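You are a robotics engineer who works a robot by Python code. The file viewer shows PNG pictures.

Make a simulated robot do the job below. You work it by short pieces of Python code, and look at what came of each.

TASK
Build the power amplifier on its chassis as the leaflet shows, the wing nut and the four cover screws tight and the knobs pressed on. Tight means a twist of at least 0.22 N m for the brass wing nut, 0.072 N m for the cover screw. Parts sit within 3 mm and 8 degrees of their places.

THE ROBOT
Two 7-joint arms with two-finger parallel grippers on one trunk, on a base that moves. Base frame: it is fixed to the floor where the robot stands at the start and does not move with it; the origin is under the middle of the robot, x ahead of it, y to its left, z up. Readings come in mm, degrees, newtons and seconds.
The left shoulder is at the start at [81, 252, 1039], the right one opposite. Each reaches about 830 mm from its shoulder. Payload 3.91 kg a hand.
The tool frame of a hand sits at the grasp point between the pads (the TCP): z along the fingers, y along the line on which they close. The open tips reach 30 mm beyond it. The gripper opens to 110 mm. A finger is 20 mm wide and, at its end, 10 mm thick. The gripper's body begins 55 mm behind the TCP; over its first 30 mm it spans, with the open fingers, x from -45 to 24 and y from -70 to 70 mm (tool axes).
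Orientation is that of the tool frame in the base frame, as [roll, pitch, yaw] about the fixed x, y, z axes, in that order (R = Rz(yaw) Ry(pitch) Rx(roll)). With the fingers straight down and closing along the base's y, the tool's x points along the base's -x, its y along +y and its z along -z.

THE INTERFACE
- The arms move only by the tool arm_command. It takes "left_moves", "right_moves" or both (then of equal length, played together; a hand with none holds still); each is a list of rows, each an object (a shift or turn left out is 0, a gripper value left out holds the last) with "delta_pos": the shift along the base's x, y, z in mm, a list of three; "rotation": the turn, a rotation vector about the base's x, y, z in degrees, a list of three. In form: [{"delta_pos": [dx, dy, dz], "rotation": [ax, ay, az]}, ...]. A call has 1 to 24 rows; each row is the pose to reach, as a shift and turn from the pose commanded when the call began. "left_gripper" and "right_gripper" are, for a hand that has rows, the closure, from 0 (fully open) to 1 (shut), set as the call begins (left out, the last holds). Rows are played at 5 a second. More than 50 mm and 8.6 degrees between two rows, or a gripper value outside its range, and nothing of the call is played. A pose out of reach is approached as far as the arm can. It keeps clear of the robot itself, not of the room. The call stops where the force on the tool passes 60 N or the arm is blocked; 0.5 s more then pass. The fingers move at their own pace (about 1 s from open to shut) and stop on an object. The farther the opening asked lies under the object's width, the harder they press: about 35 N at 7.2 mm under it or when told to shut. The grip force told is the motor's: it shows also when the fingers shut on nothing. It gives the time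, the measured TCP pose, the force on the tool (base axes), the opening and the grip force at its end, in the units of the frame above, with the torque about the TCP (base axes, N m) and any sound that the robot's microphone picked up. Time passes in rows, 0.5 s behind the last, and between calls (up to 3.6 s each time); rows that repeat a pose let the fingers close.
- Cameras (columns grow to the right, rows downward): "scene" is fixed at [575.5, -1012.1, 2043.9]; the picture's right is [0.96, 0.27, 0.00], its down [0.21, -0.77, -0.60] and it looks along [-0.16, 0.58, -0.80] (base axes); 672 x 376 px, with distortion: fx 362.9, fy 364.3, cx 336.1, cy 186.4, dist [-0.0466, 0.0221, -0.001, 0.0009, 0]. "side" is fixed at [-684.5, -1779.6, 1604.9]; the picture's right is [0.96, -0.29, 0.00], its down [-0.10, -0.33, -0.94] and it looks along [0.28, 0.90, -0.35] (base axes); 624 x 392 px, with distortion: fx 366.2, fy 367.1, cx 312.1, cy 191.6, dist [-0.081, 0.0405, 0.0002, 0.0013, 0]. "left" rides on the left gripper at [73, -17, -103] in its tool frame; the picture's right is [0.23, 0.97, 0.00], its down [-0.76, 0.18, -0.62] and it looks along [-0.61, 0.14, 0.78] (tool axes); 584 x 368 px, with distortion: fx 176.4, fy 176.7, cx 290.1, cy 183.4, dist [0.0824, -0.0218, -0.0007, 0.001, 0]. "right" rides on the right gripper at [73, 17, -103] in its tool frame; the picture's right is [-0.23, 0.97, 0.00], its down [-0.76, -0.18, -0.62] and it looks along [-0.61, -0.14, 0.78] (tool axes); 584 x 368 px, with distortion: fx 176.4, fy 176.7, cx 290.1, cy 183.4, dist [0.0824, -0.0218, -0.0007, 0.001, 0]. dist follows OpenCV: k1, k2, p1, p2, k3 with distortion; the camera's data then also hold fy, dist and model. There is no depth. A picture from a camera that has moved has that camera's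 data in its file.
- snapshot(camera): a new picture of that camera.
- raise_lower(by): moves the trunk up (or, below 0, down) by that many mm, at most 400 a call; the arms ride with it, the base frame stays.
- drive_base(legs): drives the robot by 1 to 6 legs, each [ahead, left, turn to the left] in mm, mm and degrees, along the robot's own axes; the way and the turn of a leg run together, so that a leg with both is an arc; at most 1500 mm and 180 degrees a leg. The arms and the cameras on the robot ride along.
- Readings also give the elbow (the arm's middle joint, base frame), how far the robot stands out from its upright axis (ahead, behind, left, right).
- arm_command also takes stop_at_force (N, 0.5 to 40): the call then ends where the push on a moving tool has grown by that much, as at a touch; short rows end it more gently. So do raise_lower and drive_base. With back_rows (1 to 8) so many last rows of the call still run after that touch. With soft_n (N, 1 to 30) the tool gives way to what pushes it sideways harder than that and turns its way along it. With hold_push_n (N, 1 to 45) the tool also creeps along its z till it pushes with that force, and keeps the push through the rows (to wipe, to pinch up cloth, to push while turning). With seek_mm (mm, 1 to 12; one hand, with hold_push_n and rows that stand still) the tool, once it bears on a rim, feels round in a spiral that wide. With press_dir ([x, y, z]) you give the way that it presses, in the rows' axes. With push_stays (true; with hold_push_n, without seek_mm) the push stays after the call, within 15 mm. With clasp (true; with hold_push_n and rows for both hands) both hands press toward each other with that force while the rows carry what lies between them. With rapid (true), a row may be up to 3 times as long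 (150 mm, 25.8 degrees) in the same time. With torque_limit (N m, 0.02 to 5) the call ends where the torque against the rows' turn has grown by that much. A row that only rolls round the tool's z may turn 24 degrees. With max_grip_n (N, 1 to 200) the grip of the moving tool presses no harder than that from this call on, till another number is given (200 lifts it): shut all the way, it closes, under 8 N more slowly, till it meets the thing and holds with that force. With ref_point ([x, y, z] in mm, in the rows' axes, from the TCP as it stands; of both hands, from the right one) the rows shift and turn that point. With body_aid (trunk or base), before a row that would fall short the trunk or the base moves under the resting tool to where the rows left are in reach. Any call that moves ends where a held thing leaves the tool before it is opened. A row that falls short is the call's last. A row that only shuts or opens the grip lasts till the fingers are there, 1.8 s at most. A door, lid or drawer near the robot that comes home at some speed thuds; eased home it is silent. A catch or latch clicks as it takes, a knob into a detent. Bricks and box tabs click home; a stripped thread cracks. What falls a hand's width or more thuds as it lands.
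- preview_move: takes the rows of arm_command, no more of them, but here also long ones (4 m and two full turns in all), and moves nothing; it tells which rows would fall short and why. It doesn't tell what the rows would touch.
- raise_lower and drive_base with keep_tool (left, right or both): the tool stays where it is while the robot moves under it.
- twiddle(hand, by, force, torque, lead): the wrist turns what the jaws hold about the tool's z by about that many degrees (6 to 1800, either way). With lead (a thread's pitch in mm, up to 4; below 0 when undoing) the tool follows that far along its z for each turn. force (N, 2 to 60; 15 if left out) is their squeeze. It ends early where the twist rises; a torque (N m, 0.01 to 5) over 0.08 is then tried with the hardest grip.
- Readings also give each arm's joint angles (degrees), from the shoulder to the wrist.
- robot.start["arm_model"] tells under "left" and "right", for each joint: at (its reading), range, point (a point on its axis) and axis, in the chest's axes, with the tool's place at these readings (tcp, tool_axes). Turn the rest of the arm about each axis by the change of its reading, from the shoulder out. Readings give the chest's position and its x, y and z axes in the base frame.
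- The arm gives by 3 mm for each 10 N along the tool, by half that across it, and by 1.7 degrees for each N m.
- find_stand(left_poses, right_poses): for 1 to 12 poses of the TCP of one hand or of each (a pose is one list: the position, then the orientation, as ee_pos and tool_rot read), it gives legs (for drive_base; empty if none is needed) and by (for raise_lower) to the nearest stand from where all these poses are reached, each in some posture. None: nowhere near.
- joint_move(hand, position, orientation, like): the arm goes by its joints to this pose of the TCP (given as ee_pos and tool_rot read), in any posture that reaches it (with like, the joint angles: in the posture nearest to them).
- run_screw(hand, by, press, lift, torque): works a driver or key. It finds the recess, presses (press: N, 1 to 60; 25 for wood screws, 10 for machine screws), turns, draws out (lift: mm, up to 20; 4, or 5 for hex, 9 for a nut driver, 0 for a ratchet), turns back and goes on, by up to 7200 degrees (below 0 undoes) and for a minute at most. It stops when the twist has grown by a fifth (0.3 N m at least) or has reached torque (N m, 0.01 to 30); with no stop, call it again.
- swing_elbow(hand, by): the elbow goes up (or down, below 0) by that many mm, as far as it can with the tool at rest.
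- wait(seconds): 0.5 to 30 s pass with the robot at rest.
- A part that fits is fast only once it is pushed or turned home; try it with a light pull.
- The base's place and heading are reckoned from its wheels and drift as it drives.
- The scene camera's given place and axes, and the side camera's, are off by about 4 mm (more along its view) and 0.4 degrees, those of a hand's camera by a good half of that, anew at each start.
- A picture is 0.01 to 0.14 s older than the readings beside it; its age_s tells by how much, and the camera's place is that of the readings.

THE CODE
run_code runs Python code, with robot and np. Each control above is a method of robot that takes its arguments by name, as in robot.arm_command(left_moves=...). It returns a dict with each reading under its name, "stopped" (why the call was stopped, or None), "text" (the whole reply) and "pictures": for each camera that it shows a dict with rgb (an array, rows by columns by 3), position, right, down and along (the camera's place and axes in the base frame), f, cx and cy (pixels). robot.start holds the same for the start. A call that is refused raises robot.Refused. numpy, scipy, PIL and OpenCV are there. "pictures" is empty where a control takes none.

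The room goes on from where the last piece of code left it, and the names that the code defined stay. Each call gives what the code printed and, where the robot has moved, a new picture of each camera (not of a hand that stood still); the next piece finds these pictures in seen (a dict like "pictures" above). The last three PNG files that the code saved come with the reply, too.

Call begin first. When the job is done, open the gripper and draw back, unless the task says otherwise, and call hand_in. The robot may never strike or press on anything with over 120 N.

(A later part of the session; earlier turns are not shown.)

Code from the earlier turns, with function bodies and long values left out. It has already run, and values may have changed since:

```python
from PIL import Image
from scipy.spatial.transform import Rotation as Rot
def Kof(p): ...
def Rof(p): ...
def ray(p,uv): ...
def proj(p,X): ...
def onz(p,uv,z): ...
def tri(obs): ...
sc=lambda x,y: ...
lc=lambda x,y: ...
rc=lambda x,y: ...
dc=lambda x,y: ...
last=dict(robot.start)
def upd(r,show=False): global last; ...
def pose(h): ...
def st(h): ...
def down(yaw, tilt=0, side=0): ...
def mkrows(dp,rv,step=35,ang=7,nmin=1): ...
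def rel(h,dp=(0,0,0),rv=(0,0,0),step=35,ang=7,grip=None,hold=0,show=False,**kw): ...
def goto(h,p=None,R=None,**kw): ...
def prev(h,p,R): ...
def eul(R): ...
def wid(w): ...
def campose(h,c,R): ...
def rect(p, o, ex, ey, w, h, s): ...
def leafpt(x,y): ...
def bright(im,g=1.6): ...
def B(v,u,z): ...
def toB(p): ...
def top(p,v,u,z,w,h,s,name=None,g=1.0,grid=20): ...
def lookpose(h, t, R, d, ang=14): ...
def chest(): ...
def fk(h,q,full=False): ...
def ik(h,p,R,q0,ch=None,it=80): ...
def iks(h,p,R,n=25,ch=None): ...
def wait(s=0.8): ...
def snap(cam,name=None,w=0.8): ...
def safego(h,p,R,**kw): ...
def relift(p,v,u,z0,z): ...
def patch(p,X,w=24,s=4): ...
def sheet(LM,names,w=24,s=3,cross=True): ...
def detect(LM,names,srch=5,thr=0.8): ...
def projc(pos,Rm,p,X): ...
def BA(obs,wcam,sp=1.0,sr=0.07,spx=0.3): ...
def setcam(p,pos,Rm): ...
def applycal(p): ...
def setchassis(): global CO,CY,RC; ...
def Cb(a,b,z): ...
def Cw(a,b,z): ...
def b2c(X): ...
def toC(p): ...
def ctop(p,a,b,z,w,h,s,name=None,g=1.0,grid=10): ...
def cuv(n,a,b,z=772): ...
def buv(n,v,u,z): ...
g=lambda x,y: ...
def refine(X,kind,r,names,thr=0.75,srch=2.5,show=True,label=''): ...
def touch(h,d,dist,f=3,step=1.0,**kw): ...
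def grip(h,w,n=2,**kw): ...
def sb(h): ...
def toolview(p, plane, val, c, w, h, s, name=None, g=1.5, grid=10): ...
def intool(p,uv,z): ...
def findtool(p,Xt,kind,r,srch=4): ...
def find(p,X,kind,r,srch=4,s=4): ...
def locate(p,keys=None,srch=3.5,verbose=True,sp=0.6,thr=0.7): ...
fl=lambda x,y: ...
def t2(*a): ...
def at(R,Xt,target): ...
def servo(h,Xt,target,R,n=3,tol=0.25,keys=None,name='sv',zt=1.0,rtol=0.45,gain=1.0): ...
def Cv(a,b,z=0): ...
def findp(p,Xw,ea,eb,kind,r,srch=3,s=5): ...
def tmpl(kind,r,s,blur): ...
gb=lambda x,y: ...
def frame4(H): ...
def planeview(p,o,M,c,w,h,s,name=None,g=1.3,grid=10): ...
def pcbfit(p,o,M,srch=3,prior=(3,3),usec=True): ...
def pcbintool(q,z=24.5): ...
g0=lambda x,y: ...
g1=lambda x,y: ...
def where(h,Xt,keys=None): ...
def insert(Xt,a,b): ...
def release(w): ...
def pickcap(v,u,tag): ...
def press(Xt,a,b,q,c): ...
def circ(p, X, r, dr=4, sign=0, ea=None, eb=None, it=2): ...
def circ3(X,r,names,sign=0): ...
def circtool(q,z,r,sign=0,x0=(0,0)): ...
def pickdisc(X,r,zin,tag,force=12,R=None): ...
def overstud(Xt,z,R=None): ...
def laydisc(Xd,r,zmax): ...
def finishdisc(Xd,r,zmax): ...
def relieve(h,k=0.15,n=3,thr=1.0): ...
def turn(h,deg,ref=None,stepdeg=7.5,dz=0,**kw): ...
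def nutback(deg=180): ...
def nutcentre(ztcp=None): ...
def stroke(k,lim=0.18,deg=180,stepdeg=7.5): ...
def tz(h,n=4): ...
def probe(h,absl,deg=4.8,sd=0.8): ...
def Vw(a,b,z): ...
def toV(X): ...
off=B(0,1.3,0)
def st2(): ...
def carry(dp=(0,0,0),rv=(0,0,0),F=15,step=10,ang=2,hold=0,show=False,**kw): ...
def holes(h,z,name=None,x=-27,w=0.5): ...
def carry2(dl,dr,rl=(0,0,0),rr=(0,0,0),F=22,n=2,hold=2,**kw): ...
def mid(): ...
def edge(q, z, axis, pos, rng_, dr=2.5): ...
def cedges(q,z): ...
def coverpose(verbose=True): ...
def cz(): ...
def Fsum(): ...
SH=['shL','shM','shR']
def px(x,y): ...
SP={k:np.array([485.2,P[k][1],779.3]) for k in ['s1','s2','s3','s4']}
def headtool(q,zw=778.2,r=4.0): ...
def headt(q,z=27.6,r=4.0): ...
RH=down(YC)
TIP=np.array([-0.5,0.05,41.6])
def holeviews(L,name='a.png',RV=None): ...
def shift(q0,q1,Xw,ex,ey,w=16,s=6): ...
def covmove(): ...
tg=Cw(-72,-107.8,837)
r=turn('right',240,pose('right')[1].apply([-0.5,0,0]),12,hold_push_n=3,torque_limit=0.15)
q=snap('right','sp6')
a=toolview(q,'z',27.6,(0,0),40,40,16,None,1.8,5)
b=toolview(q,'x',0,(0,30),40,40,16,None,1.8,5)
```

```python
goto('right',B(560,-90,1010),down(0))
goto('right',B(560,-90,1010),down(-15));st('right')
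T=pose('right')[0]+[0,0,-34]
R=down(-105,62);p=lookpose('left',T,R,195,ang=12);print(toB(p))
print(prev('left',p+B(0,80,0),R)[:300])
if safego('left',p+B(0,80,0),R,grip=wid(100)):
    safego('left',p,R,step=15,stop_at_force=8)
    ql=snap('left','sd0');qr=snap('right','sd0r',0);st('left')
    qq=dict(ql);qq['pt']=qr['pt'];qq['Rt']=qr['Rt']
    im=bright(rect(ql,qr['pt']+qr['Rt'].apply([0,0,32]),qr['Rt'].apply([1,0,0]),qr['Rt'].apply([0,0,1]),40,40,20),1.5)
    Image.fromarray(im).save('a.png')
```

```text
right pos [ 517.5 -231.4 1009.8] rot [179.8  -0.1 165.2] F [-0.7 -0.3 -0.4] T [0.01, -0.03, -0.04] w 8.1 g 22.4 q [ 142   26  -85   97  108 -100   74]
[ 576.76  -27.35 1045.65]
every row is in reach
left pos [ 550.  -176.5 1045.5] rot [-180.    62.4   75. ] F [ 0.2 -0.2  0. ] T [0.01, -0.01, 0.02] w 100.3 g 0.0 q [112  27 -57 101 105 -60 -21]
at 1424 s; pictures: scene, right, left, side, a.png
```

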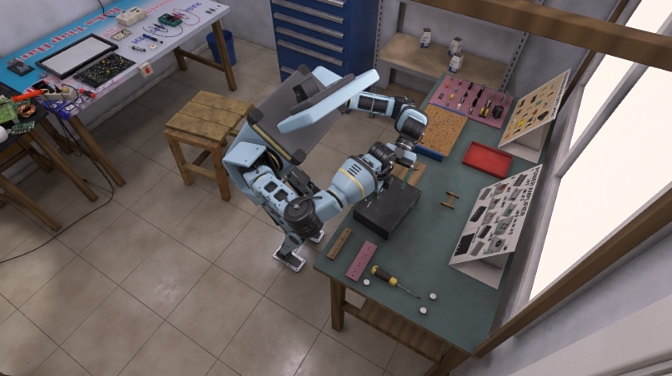

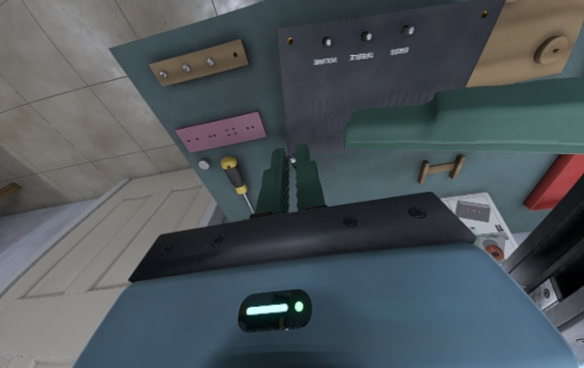

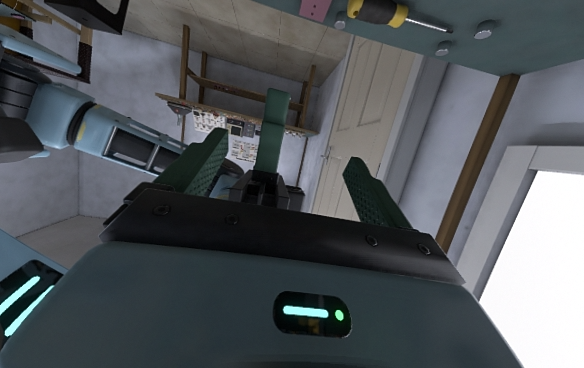

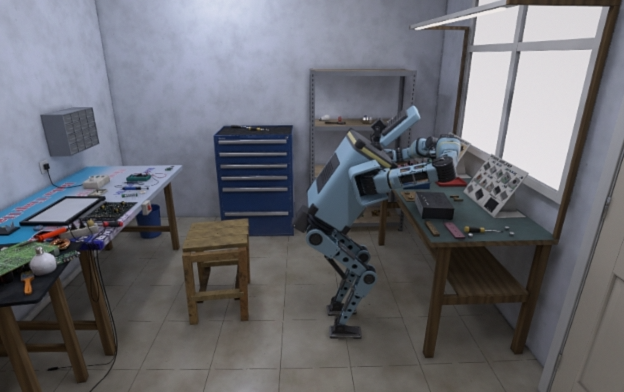

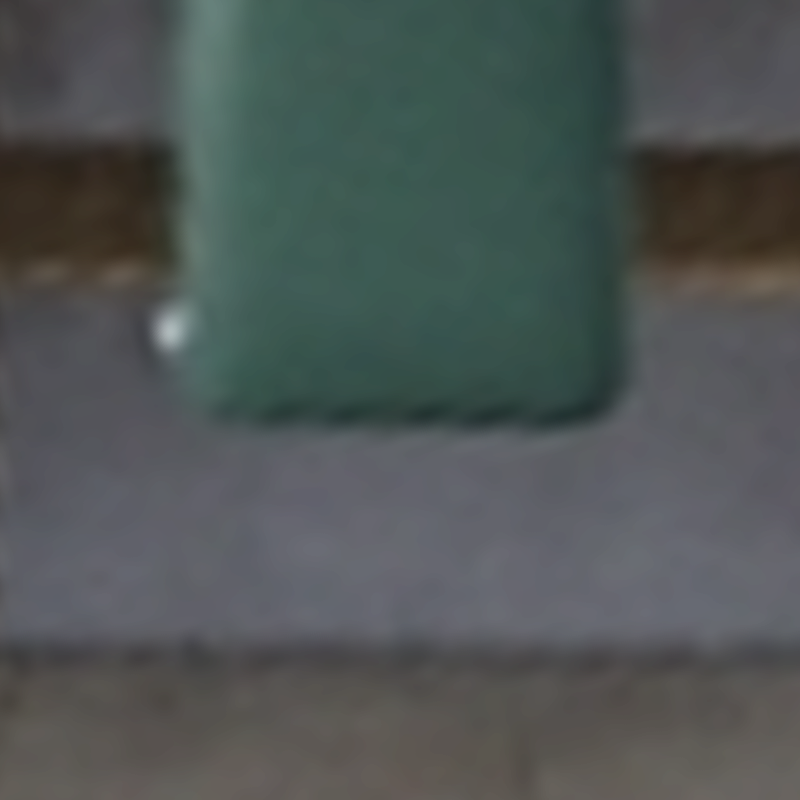

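```python
rel('left',B(0,120,0),step=25)
goto('left',B(650,380,1000),down(-15,10))
goto('right',B(575,-215,860),down(-15))
q=snap('right','fm0');
goto('right',B(600,-215,850),down(-15,-42));q1=snap('right','fm1');st('right')
a=top(q,590,-215,772,200,90,5,None,1.3,10);b=top(q1,590,-215,772,200,90,5,None,1.3,10)
Image.fromarray(np.vstack([a,b])).save('a.png')
```

```text
right pos [ 523.5 -362.1  850.4] rot [-179.8  -42.3  164.9] F [ 1.1 -0.9 -0.5] T [-0.01, 0.03, 0.0] w 8.1 g 22.3 q [ 129   26 -105   64  125 -114   40]
at 1434 s; pictures: scene, right, left, side, a.png
```

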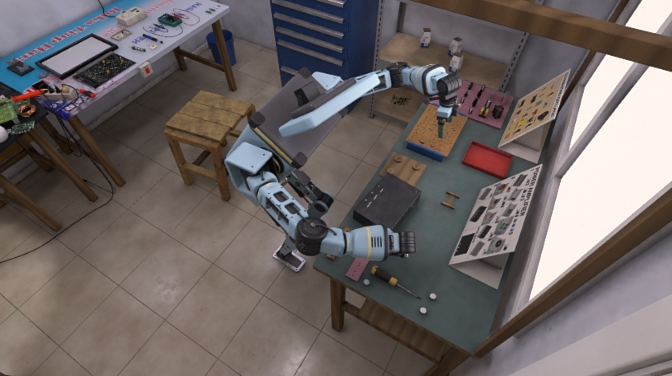

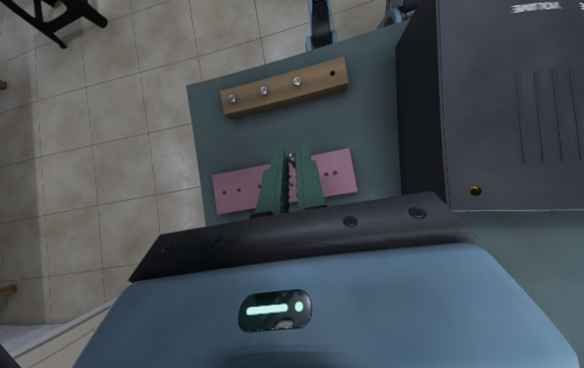

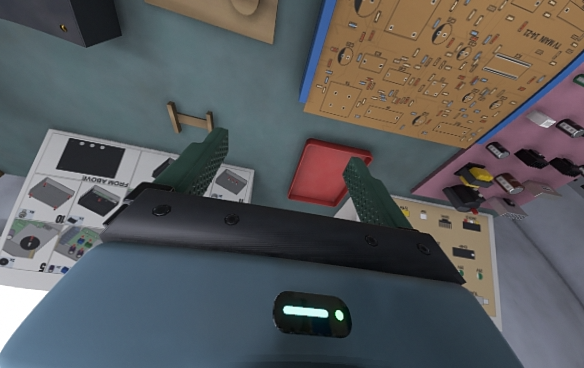

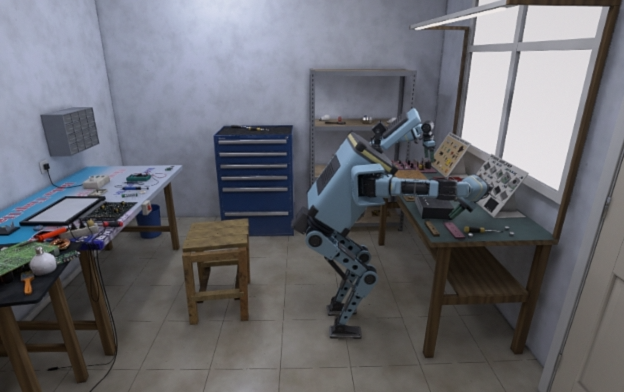

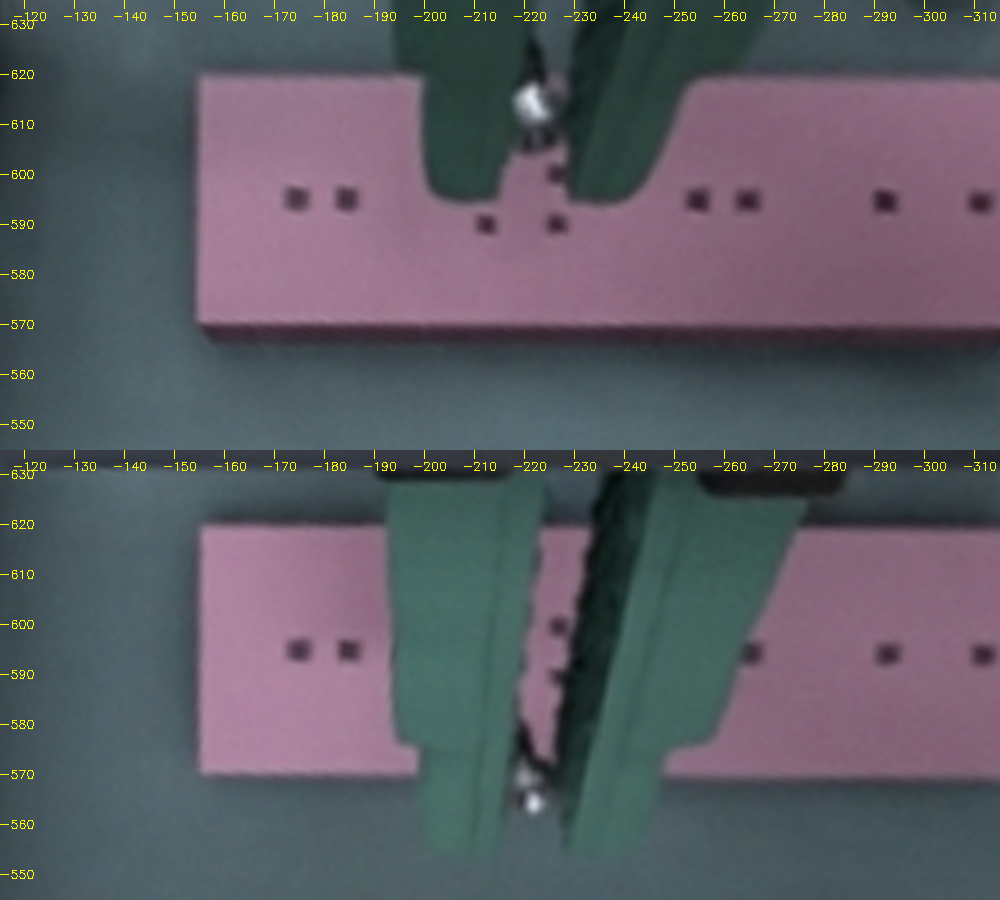

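```python
RK=down(-15,-42);PP=np.array([-1,0,28.5])
goto('right',at(RK,PP,B(552,-215,800)),RK,step=15)
goto('right',at(RK,PP,B(552,-215,780.2)),RK,step=3,stop_at_force=5)
def pp():
    p,R=pose('right');return toB(p+R.apply(PP))
print(pp());st('right')
ims=[]
for i in range(4):
    r=rel('right',B(8 if i==0 else 4,0,0),step=1,hold=2,stop_at_force=6)
    q=snap('right','kb%d'%i,0.5);print(pp(),toB(last['right_mean force']),last['right_width'])
    ims.append(toolview(q,'x',0,(0,30),24,50,14,None,1.5,5))
    if r['stopped']: break
Image.fromarray(np.hstack(ims)).save('a.png')
```

```text
[ 552.98 -214.4   781.12]
right pos [ 496.3 -355.   803. ] rot [179.9 -41.9 165. ] F [-0.3 -1.1 -0.3] T [0.0, -0.02, -0.03] w 8.1 g 22.1 q [ 130   30 -111   74  127 -105   42]
[ 561.47 -215.58  781.22] [-0.04  0.15 -0.29] 8.1
[ 564.87 -214.36  781.62] [ 0.06 -0.03  0.  ] 8.0
[ 569.85 -214.78  779.72] [ 0.18 -0.06 -0.11] 8.0
[ 572.67 -214.13  780.92] [-0.09  0.22  0.29] 8.0
at 1445 s; pictures: scene, right, side, a.png
```

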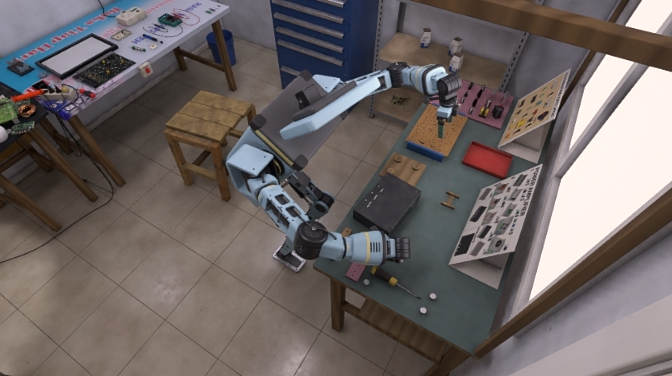

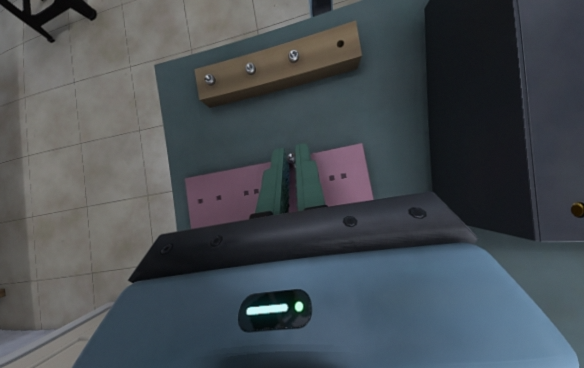

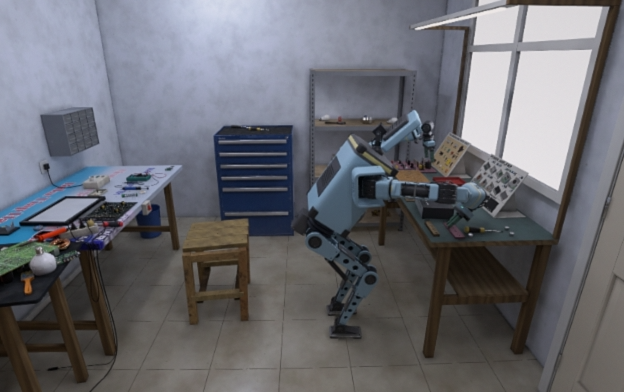

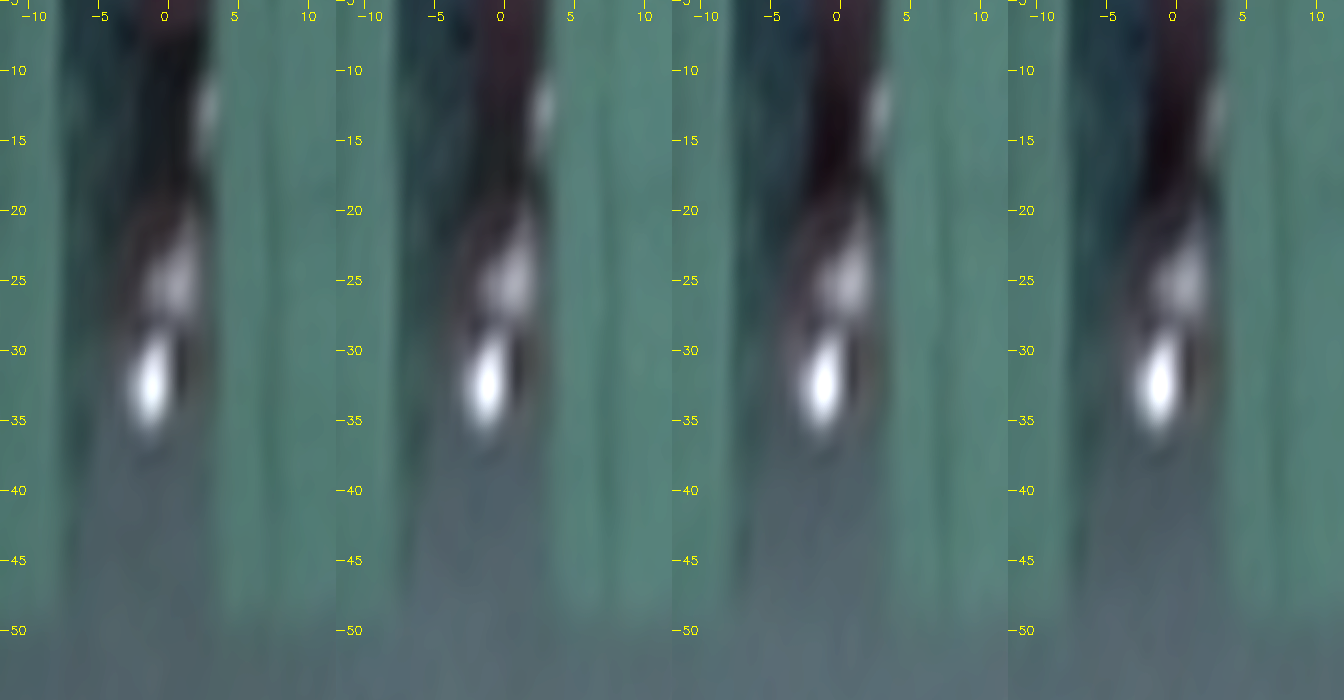

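```python
rel('right',B(-20,0,0.5),step=3)
c=pp();rel('right',[0,0,779.0-c[2]],step=0.7,stop_at_force=5);print(pp())
ims=[]
for i in range(5):
    r=rel('right',B(6 if i==0 else 3.5,0,0),step=0.7,hold=2,stop_at_force=5)
    q=snap('right','kb%d'%i,0.5);print(pp(),toB(last['right_mean force']),last['right_width'])
    ims.append(toolview(q,'x',0,(0,30),24,50,14,None,1.5,5))
    if r['stopped']: break
Image.fromarray(np.hstack(ims)).save('a.png')
```

```text
[ 554.62 -213.96  779.42]
[ 558.47 -213.69  778.82] [-0.54  0.47  0.36] 8.0
[ 561.03 -214.91  779.25] [-1.28 -0.31  1.4 ] 8.0
[ 565.05 -214.47  781.25] [-3.82  0.38  3.91] 8.1
[ 568.65 -214.19  781.82] [-2.5   0.55  5.38] 8.1
[ 572.99 -214.44  781.68] [-2.27 -0.18  5.18] 8.1
at 1459 s; pictures: scene, side, a.png
```

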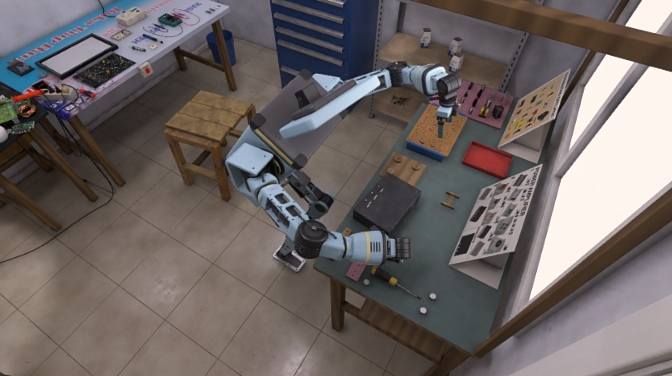

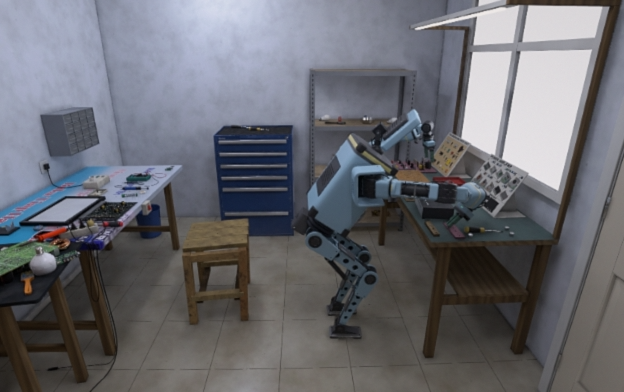

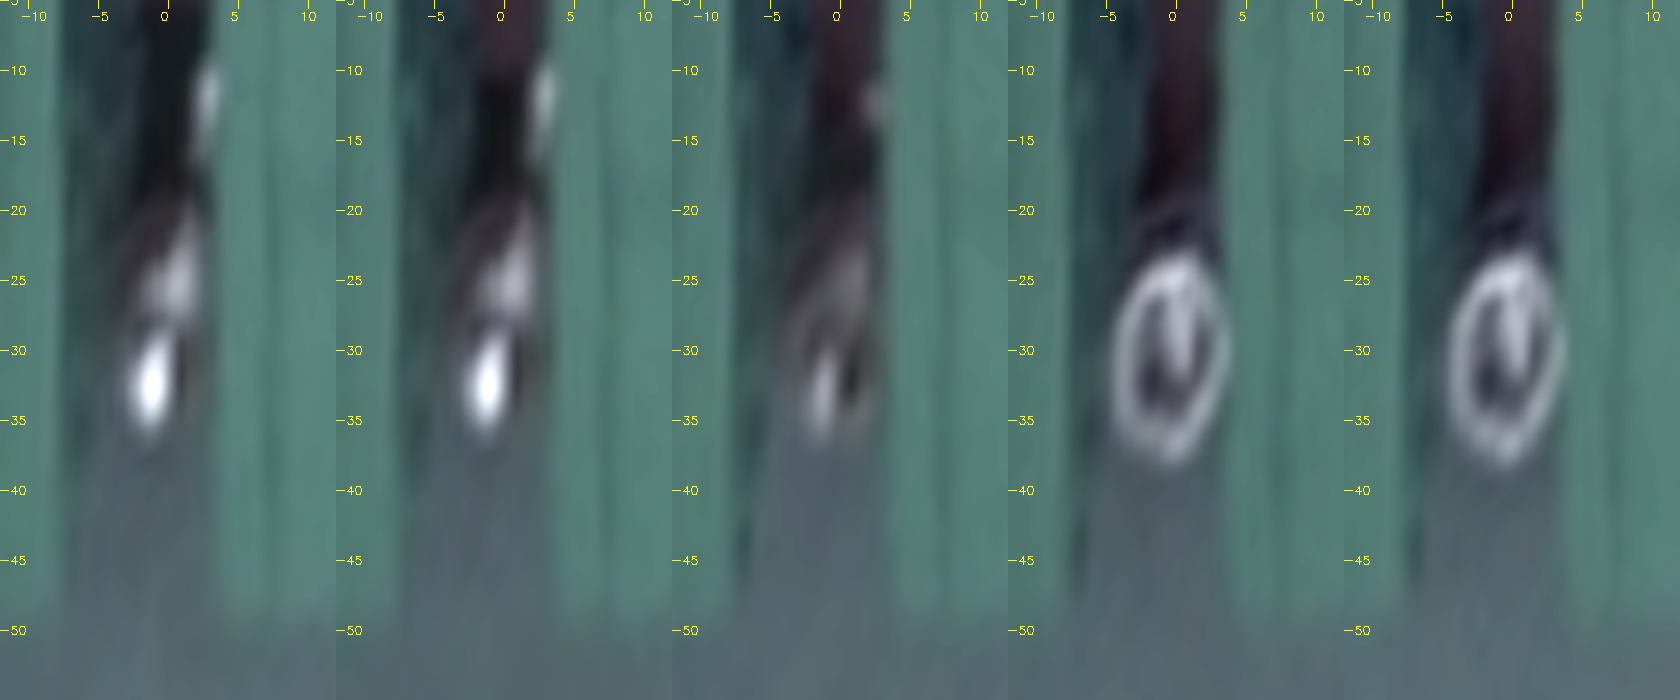

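```python
rel('right',[0,0,4],step=1);rel('right',[0,0,70],step=20)
def sideview(name='a.png'):
    goto('right',B(560,-90,1010),down(-15))
    T=pose('right')[0]+[0,0,-34]
    R=down(-105,72);p=lookpose('left',T,R,190,ang=14)
    if safego('left',p+B(0,80,0),R,grip=wid(100)):
        safego('left',p,R,step=15,stop_at_force=8)
        ql=snap('left','sd0');qr=snap('right','sd0r',0)
        im=bright(rect(ql,qr['pt']+qr['Rt'].apply([0,0,32]),qr['Rt'].apply([1,0,0]),qr['Rt'].apply([0,0,1]),40,40,16),1.5)
        Image.fromarray(np.hstack([im,toolview(qr,'z',27.6,(0,0),40,40,16,None,1.8,5)])).save(name)
        print('cam in right tool',qr['Rt'].inv().apply(ql['position']-qr['pt']))
        rel('left',B(0,150,0),step=25)
sideview()
```

```text
cam in right tool [ -0.16 190.32  19.52]
at 1472 s; pictures: scene, right, left, side, a.png
```

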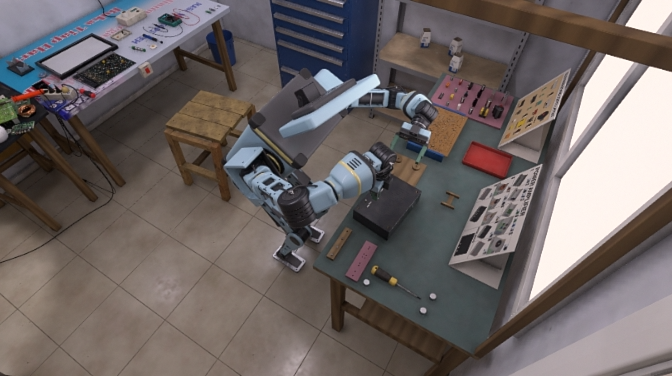

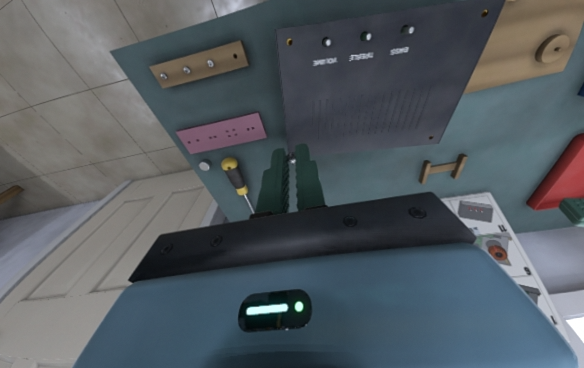

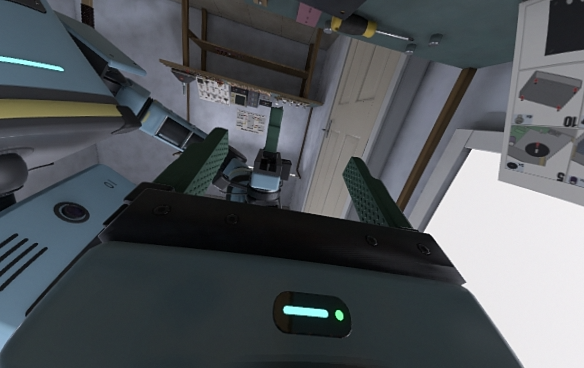

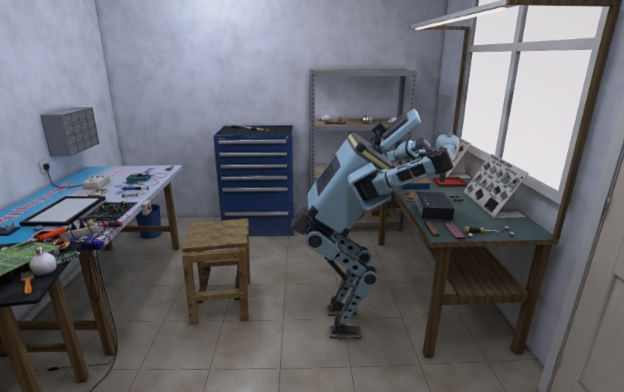

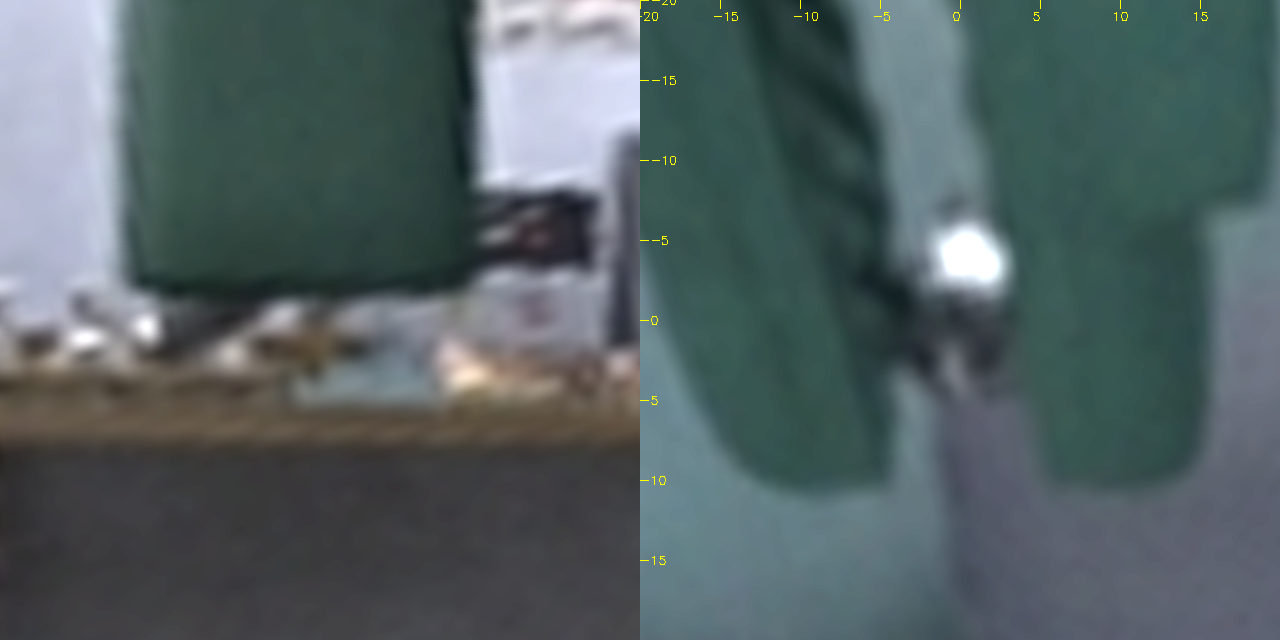

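```python
goto('left',B(650,380,1000),down(-15,10))
goto('right',at(RK,PP,B(576,-240,830)),RK,step=25)
goto('right',at(RK,PP,B(576,-240,785)),RK,step=6,stop_at_force=5)
grip('right',0,4,max_grip_n=5);st('right')
r=touch('right',[0,0,-1],7,3.0,0.5);print(pp());wait(0.6);print(last['right_mean force'])
ims=[]
for i in range(4):
    r=rel('right',B(2.5,0,0),step=0.7,hold=2,stop_at_force=5)
    q=snap('right','kb%d'%i,0.5);print(pp(),toB(last['right_mean force']),last['right_width'],last['right_gripper_force'])
    ims.append(toolview(q,'x',0,(0,30),24,50,14,None,1.5,5))
    if r['stopped']: break
Image.fromarray(np.hstack(ims)).save('a.png')
```

```text
right pos [ 512.4 -387.1  805.3] rot [-179.8  -42.   165.2] F [ 0.7 -0.8  0.5] T [-0.02, 0.02, 0.02] w 8.1 g 22.3 q [ 128   28 -111   65  124 -109   35]
STOPPED: stopped in row 7 (right hand): the force on the tool changed by as much as was asked; the commanded pose now lies on the row's line, as far along as the tool got
[ 575.38 -241.94  782.35]
[-0.03, -0.07, 0.98]
[ 577.82 -242.53  781.45] [0.36 0.01 0.15] 8.1 22.4
[ 580.23 -241.88  781.75] [ 0.2  -0.07  0.19] 8.1 22.2
[ 584.06 -241.89  780.55] [ 0.05 -0.09 -0.04] 8.1 22.4
[ 584.12 -242.5   781.95] [ 0.08 -0.19 -0.1 ] 8.1 22.7
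at 1492 s; pictures: scene, right, left, side, a.png
```

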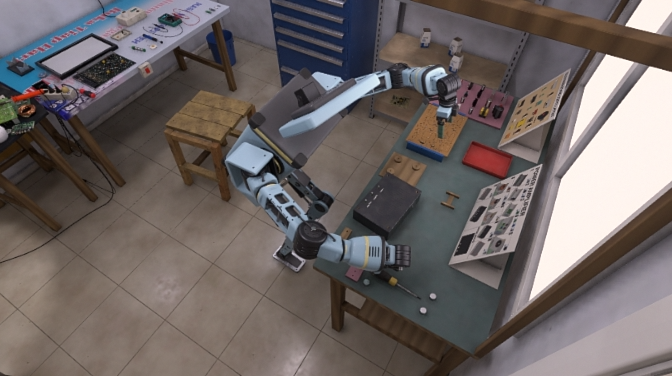

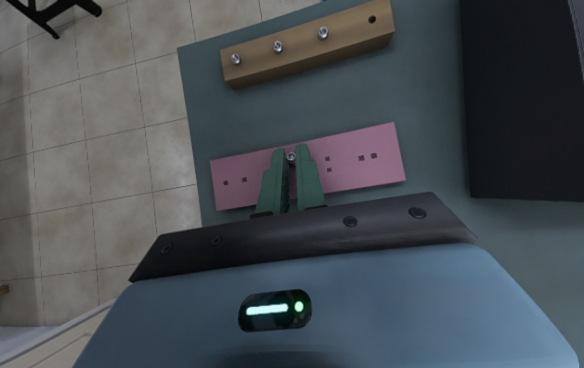

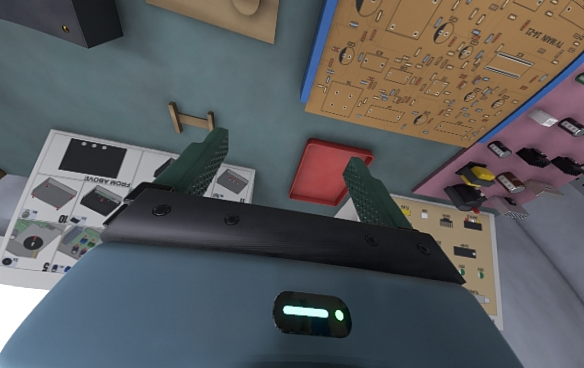

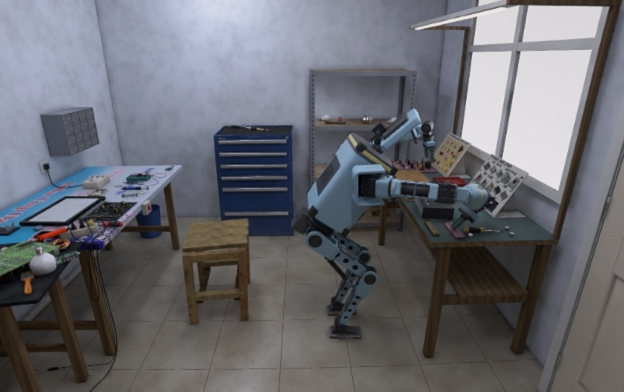

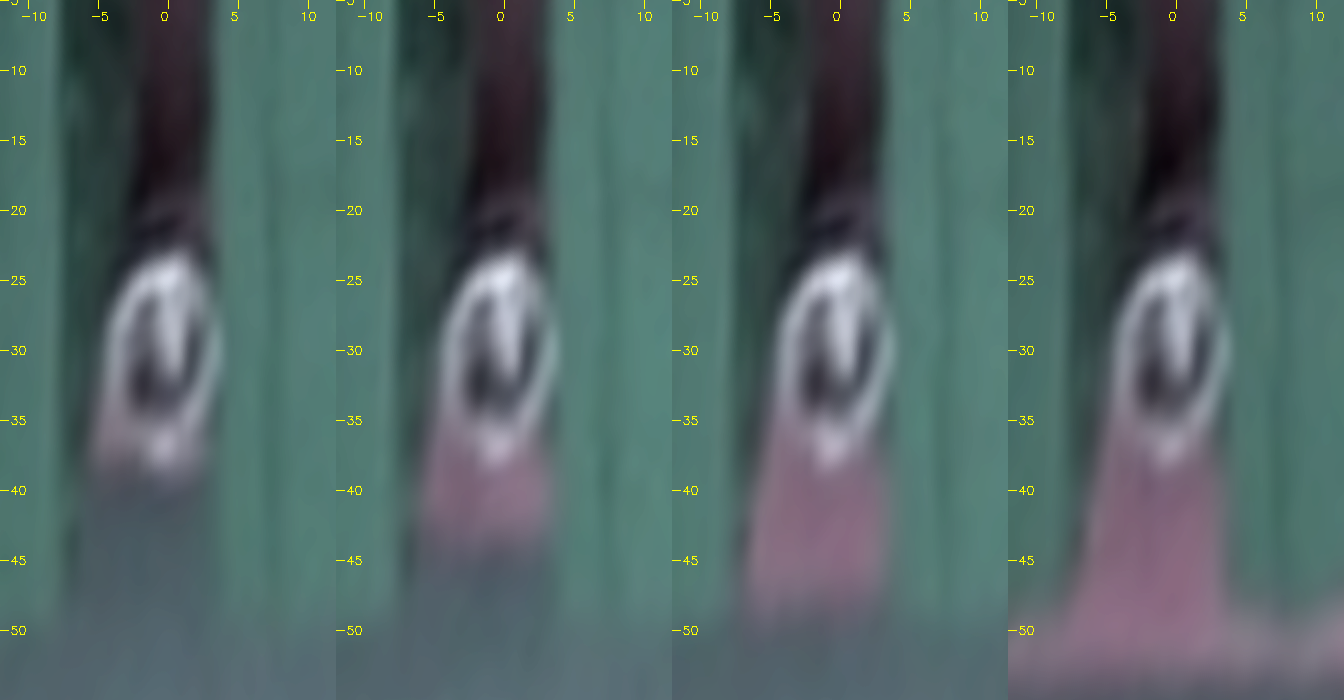

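```python
grip('right',6.9,4,max_grip_n=200);st('right');wait(1);print(last['right_gripper_force'],last['right_width'])
q=snap('right','kb5',0.5);toolview(q,'x',0,(0,30),24,50,14,'a.png',1.5,5)
```

```text
right pos [ 519.2 -390.1  803.8] rot [-179.8  -42.   165.2] F [-0.4  0.9  0.1] T [-0.02, 0.02, -0.02] w 8.1 g 21.9 q [ 127   27 -110   61  124 -110   33]
22.6 8.1
at 1495 s; pictures: scene, side, a.png
```

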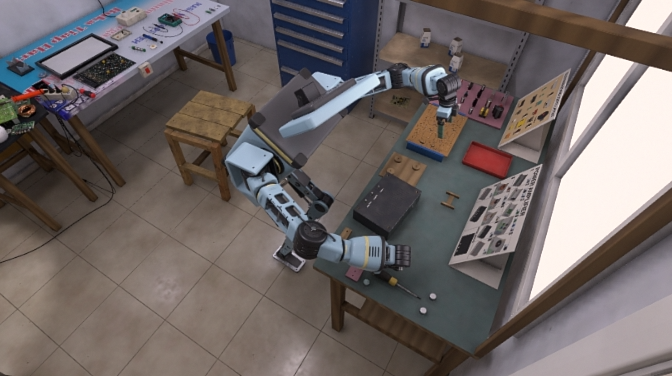

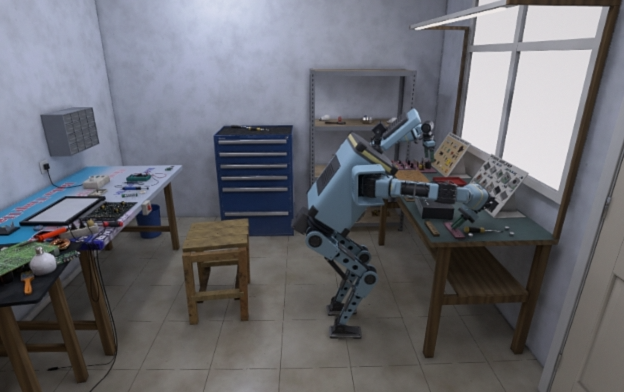

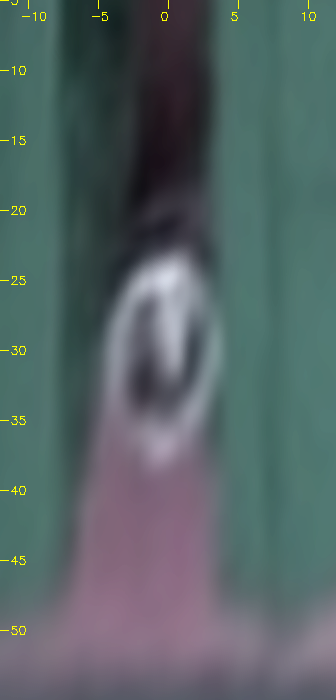

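```python
grip('right',0,2,max_grip_n=20)
rel('right',[0,0,50],step=10)
TT=np.array([-9.8,0,32.5]);HO=B(485.4,-158.4,776)
RK=down(25,-60);dd=Rot.from_euler('z',25,degrees=True).apply([1,0,0])
p=at(RK,TT,HO-4*dd+[0,0,40]);print(prev('right',p,RK)[:300]);print(prev('right',p-[0,0,40],RK)[:300])
if safego('right',p,RK,step=20):
    goto('right',p-[0,0,32],RK,step=6,stop_at_force=5);st('right')
    q=snap('right','kh0');print(toB(q['pt']+q['Rt'].apply(TT)))
    top(q,485,-185,776,110,50,10,'a.png',1.5,10)
    for k in ['s2','s3','s4']:
        f=find(q,SP[k]-[0,0,0.8],'bright',4.0);print(k,f and (f[2],f[1]))
```

```text
every row is in reach
every row is in reach
STOPPED: stopped in row 2 (right hand): the force on the tool changed by as much as was asked; the commanded pose now lies on the row's line, as far along as the tool got
right pos [ 446.3 -271.5  841.5] rot [ 179.6  -58.9 -155.6] F [ 0.3 -1.6  2.6] T [0.14, -0.26, -0.13] w 8.1 g 22.8 q [ 138    8 -126   81  134 -115   23]
[ 482.94 -161.12  817.34]
s2 None
s3 (array([ 484.82, -239.42,  778.5 ]), 0.647484540939331)
s4 (array([ 482.55, -281.7 ,  778.5 ]), 0.5835108160972595)
at 1501 s; pictures: scene, right, side, a.png
```

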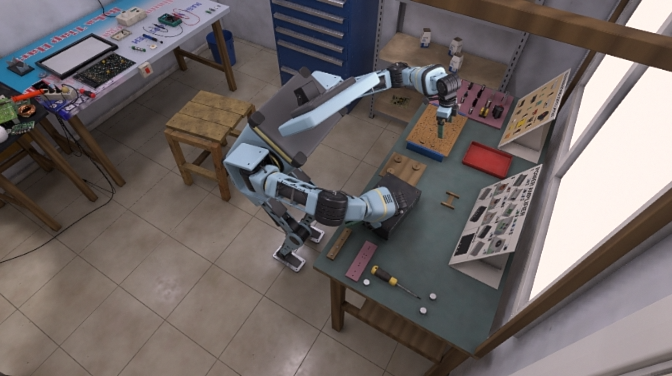

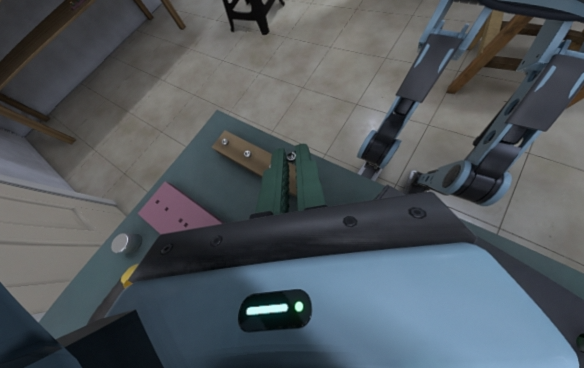

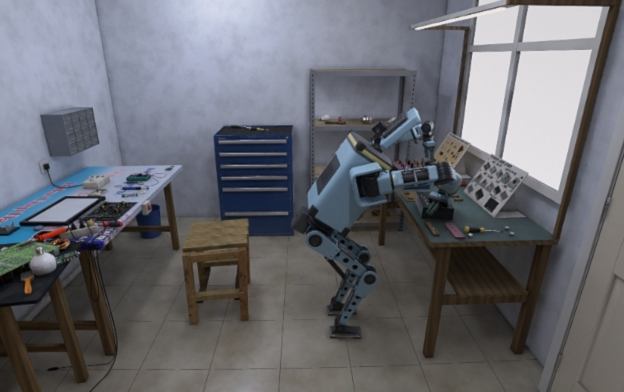

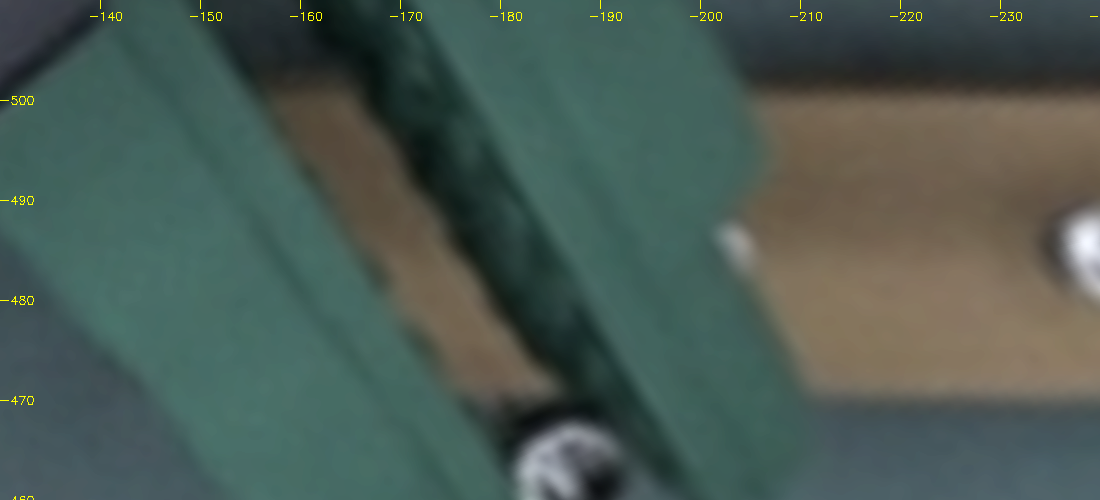

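```python
rel('right',[0,0,45],step=10)
RK=down(-55,-60);dd=Rot.from_euler('z',-55,degrees=True).apply([1,0,0]);print(toB(dd*10))
p=at(RK,TT,HO-4*dd+[0,0,85]);print(prev('right',p,RK)[:300]);print(prev('right',p-[0,0,85],RK)[:300])
if safego('right',p,RK,step=20):
    st('right')
    goto('right',p-[0,0,45],RK,step=8,stop_at_force=5);st('right')
```

```text
[ 7.66 -6.43  0.  ]
every row is in reach
every row is in reach
right pos [ 437.2 -295.   883.7] rot [179.5 -59.8 125.7] F [ 0.3  0.6 -0.2] T [0.01, 0.01, -0.04] w 8.1 g 22.1 q [ 130   48 -105   96  153  -87   78]
right pos [ 438.4 -294.7  841.9] rot [-179.6  -60.2  124.6] F [0.  0.4 0.5] T [0.02, 0.0, 0.02] w 8.1 g 22.5 q [ 125   47 -106   94  150  -85   76]
at 1508 s; pictures: scene, right, side
```

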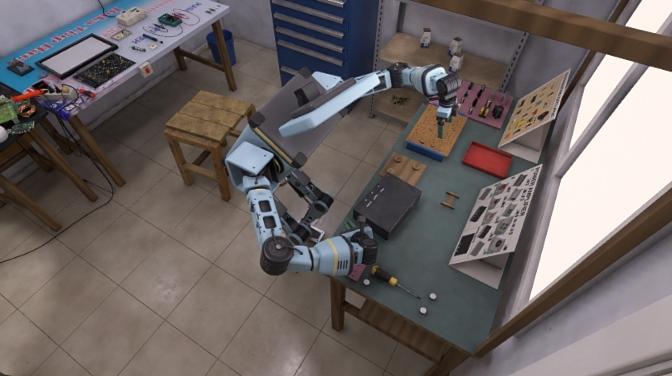

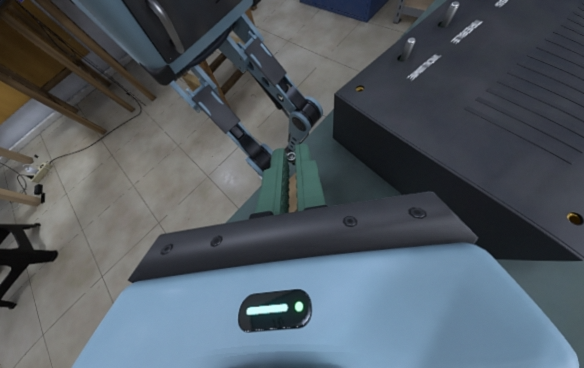

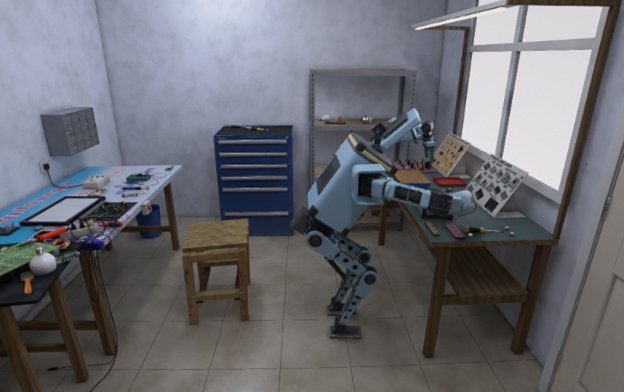

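```python
goto('right',at(RK,TT,HO+[0,0,9]),RK,step=5,stop_at_force=5);st('right')
q=snap('right','kh1');print(toB(q['pt']+q['Rt'].apply(TT)))
a=top(q,485,-165,776,60,50,12,None,1.5,10)
Image.fromarray(a).save('a.png')
for k in ['s2','s3','s4']:
    f=find(q,SP[k]-[0,0,0.8],'bright',4.0);print(k,f and (f[2],f[1]))
print(find(q,toB(HO),'dark',2.4))
```

```text
right pos [ 443.2 -297.7  809.6] rot [179.4 -60.  125.4] F [ 1.1 -0.4 -0.6] T [0.02, -0.01, 0.01] w 8.1 g 22.3 q [ 122   45 -107   91  148  -83   72]
[ 487.08 -157.65  785.27]
s2 (array([ 483.44, -196.15,  778.5 ]), 0.5526167154312134)
s3 None
s4 None
None
at 1510 s; pictures: scene, right, side, a.png
```

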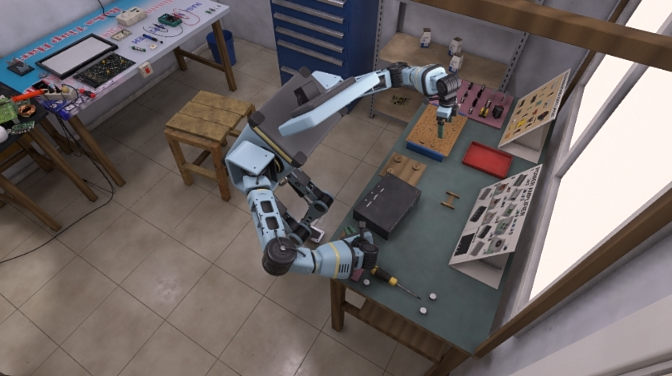

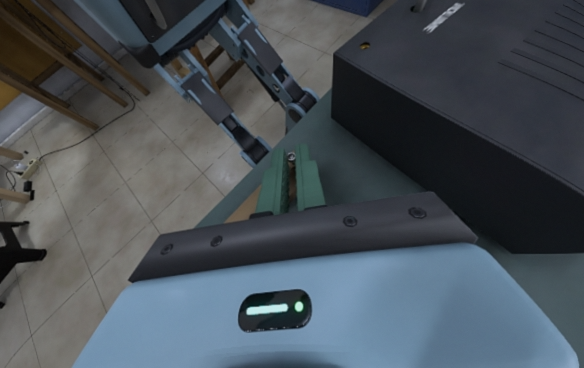

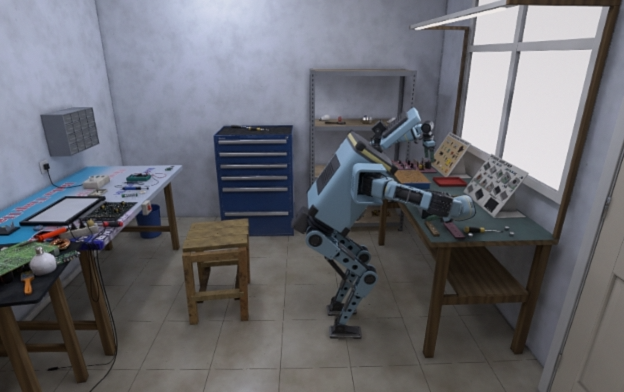

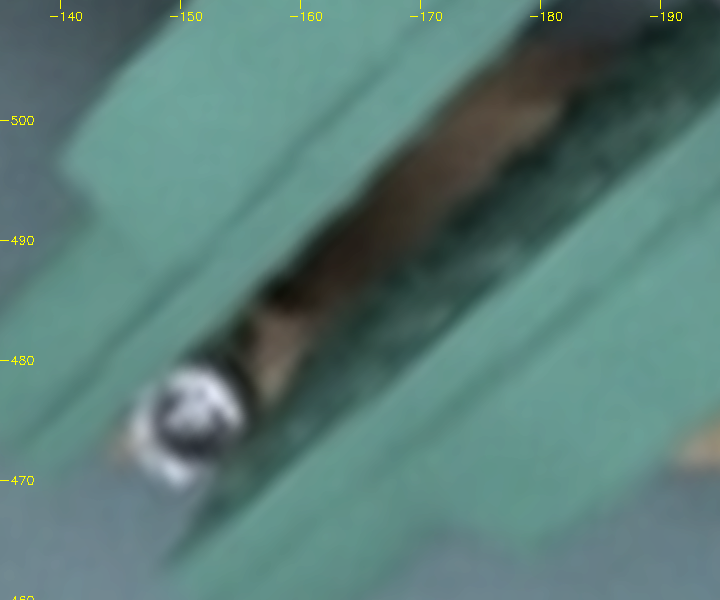

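```python
HO=B(486.4,-158.8,776)
lat=np.cross([0,0,1],dd)
def tt():
    p,R=pose('right');e=p+R.apply(TT)-HO;return np.array([e@dd,e@lat,e[2]])
def Fk():
    F=np.array(last['right_mean force']);return np.array([F@dd,F@lat,F[2]])
e=tt();rel('right',-dd*(e[0]+2.5)-lat*e[1]+[0,0,3.5-e[2]],step=2);print(tt())
e=tt();rel('right',-lat*e[1]*0.7);print(tt())
r=touch('right',[0,0,-1],7,3.0,0.5);wait(0.6);print(tt(),Fk())
for i in range(3):
    if Fk()[2]>2.2: break
    rel('right',[0,0,-0.5],hold=3);print(tt(),Fk())
q=snap('right','kh2',0.5);a=top(q,485,-160,776,40,40,16,None,1.5,10)
for i in range(7):
    rel('right',dd*0.8,hold=3);print(i,tt(),Fk())
    if Fk()[0]<-2.5: break
q=snap('right','kh3',0.5);b=top(q,485,-160,776,40,40,16,None,1.5,10)
Image.fromarray(np.hstack([a,b])).save('a.png')
```

```text
[-2.78 -1.73  3.48]
[-4.41  0.99  2.68]
STOPPED: stopped in row 9 (right hand): the force on the tool changed by as much as was asked; the commanded pose now lies on the row's line, as far along as the tool got
[-4.05  0.12  0.06] [ 0.12 -0.05  0.32]
[-4.05  0.12  0.06] [-0.19 -0.26  0.18]
[-4.01  0.01  0.  ] [-0.14 -0.3   2.85]
0 [-3.19  0.62 -0.6 ] [-0.64 -0.03  2.56]
1 [-2.84  0.29 -0.8 ] [-0.59  0.03  2.89]
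2 [-2.36  0.75 -0.1 ] [-0.51 -0.1   2.72]
3 [0.41 0.21 0.3 ] [-0.71 -0.06  3.18]
4 [ 0.35  0.66 -0.94] [-0.5  -1.16  0.55]
5 [ 0.7   0.29 -0.84] [-1.6  -0.54 -0.36]
6 [ 1.72 -0.14 -0.84] [-2.51 -1.55  0.03]
at 1524 s; pictures: scene, right, side, a.png
```

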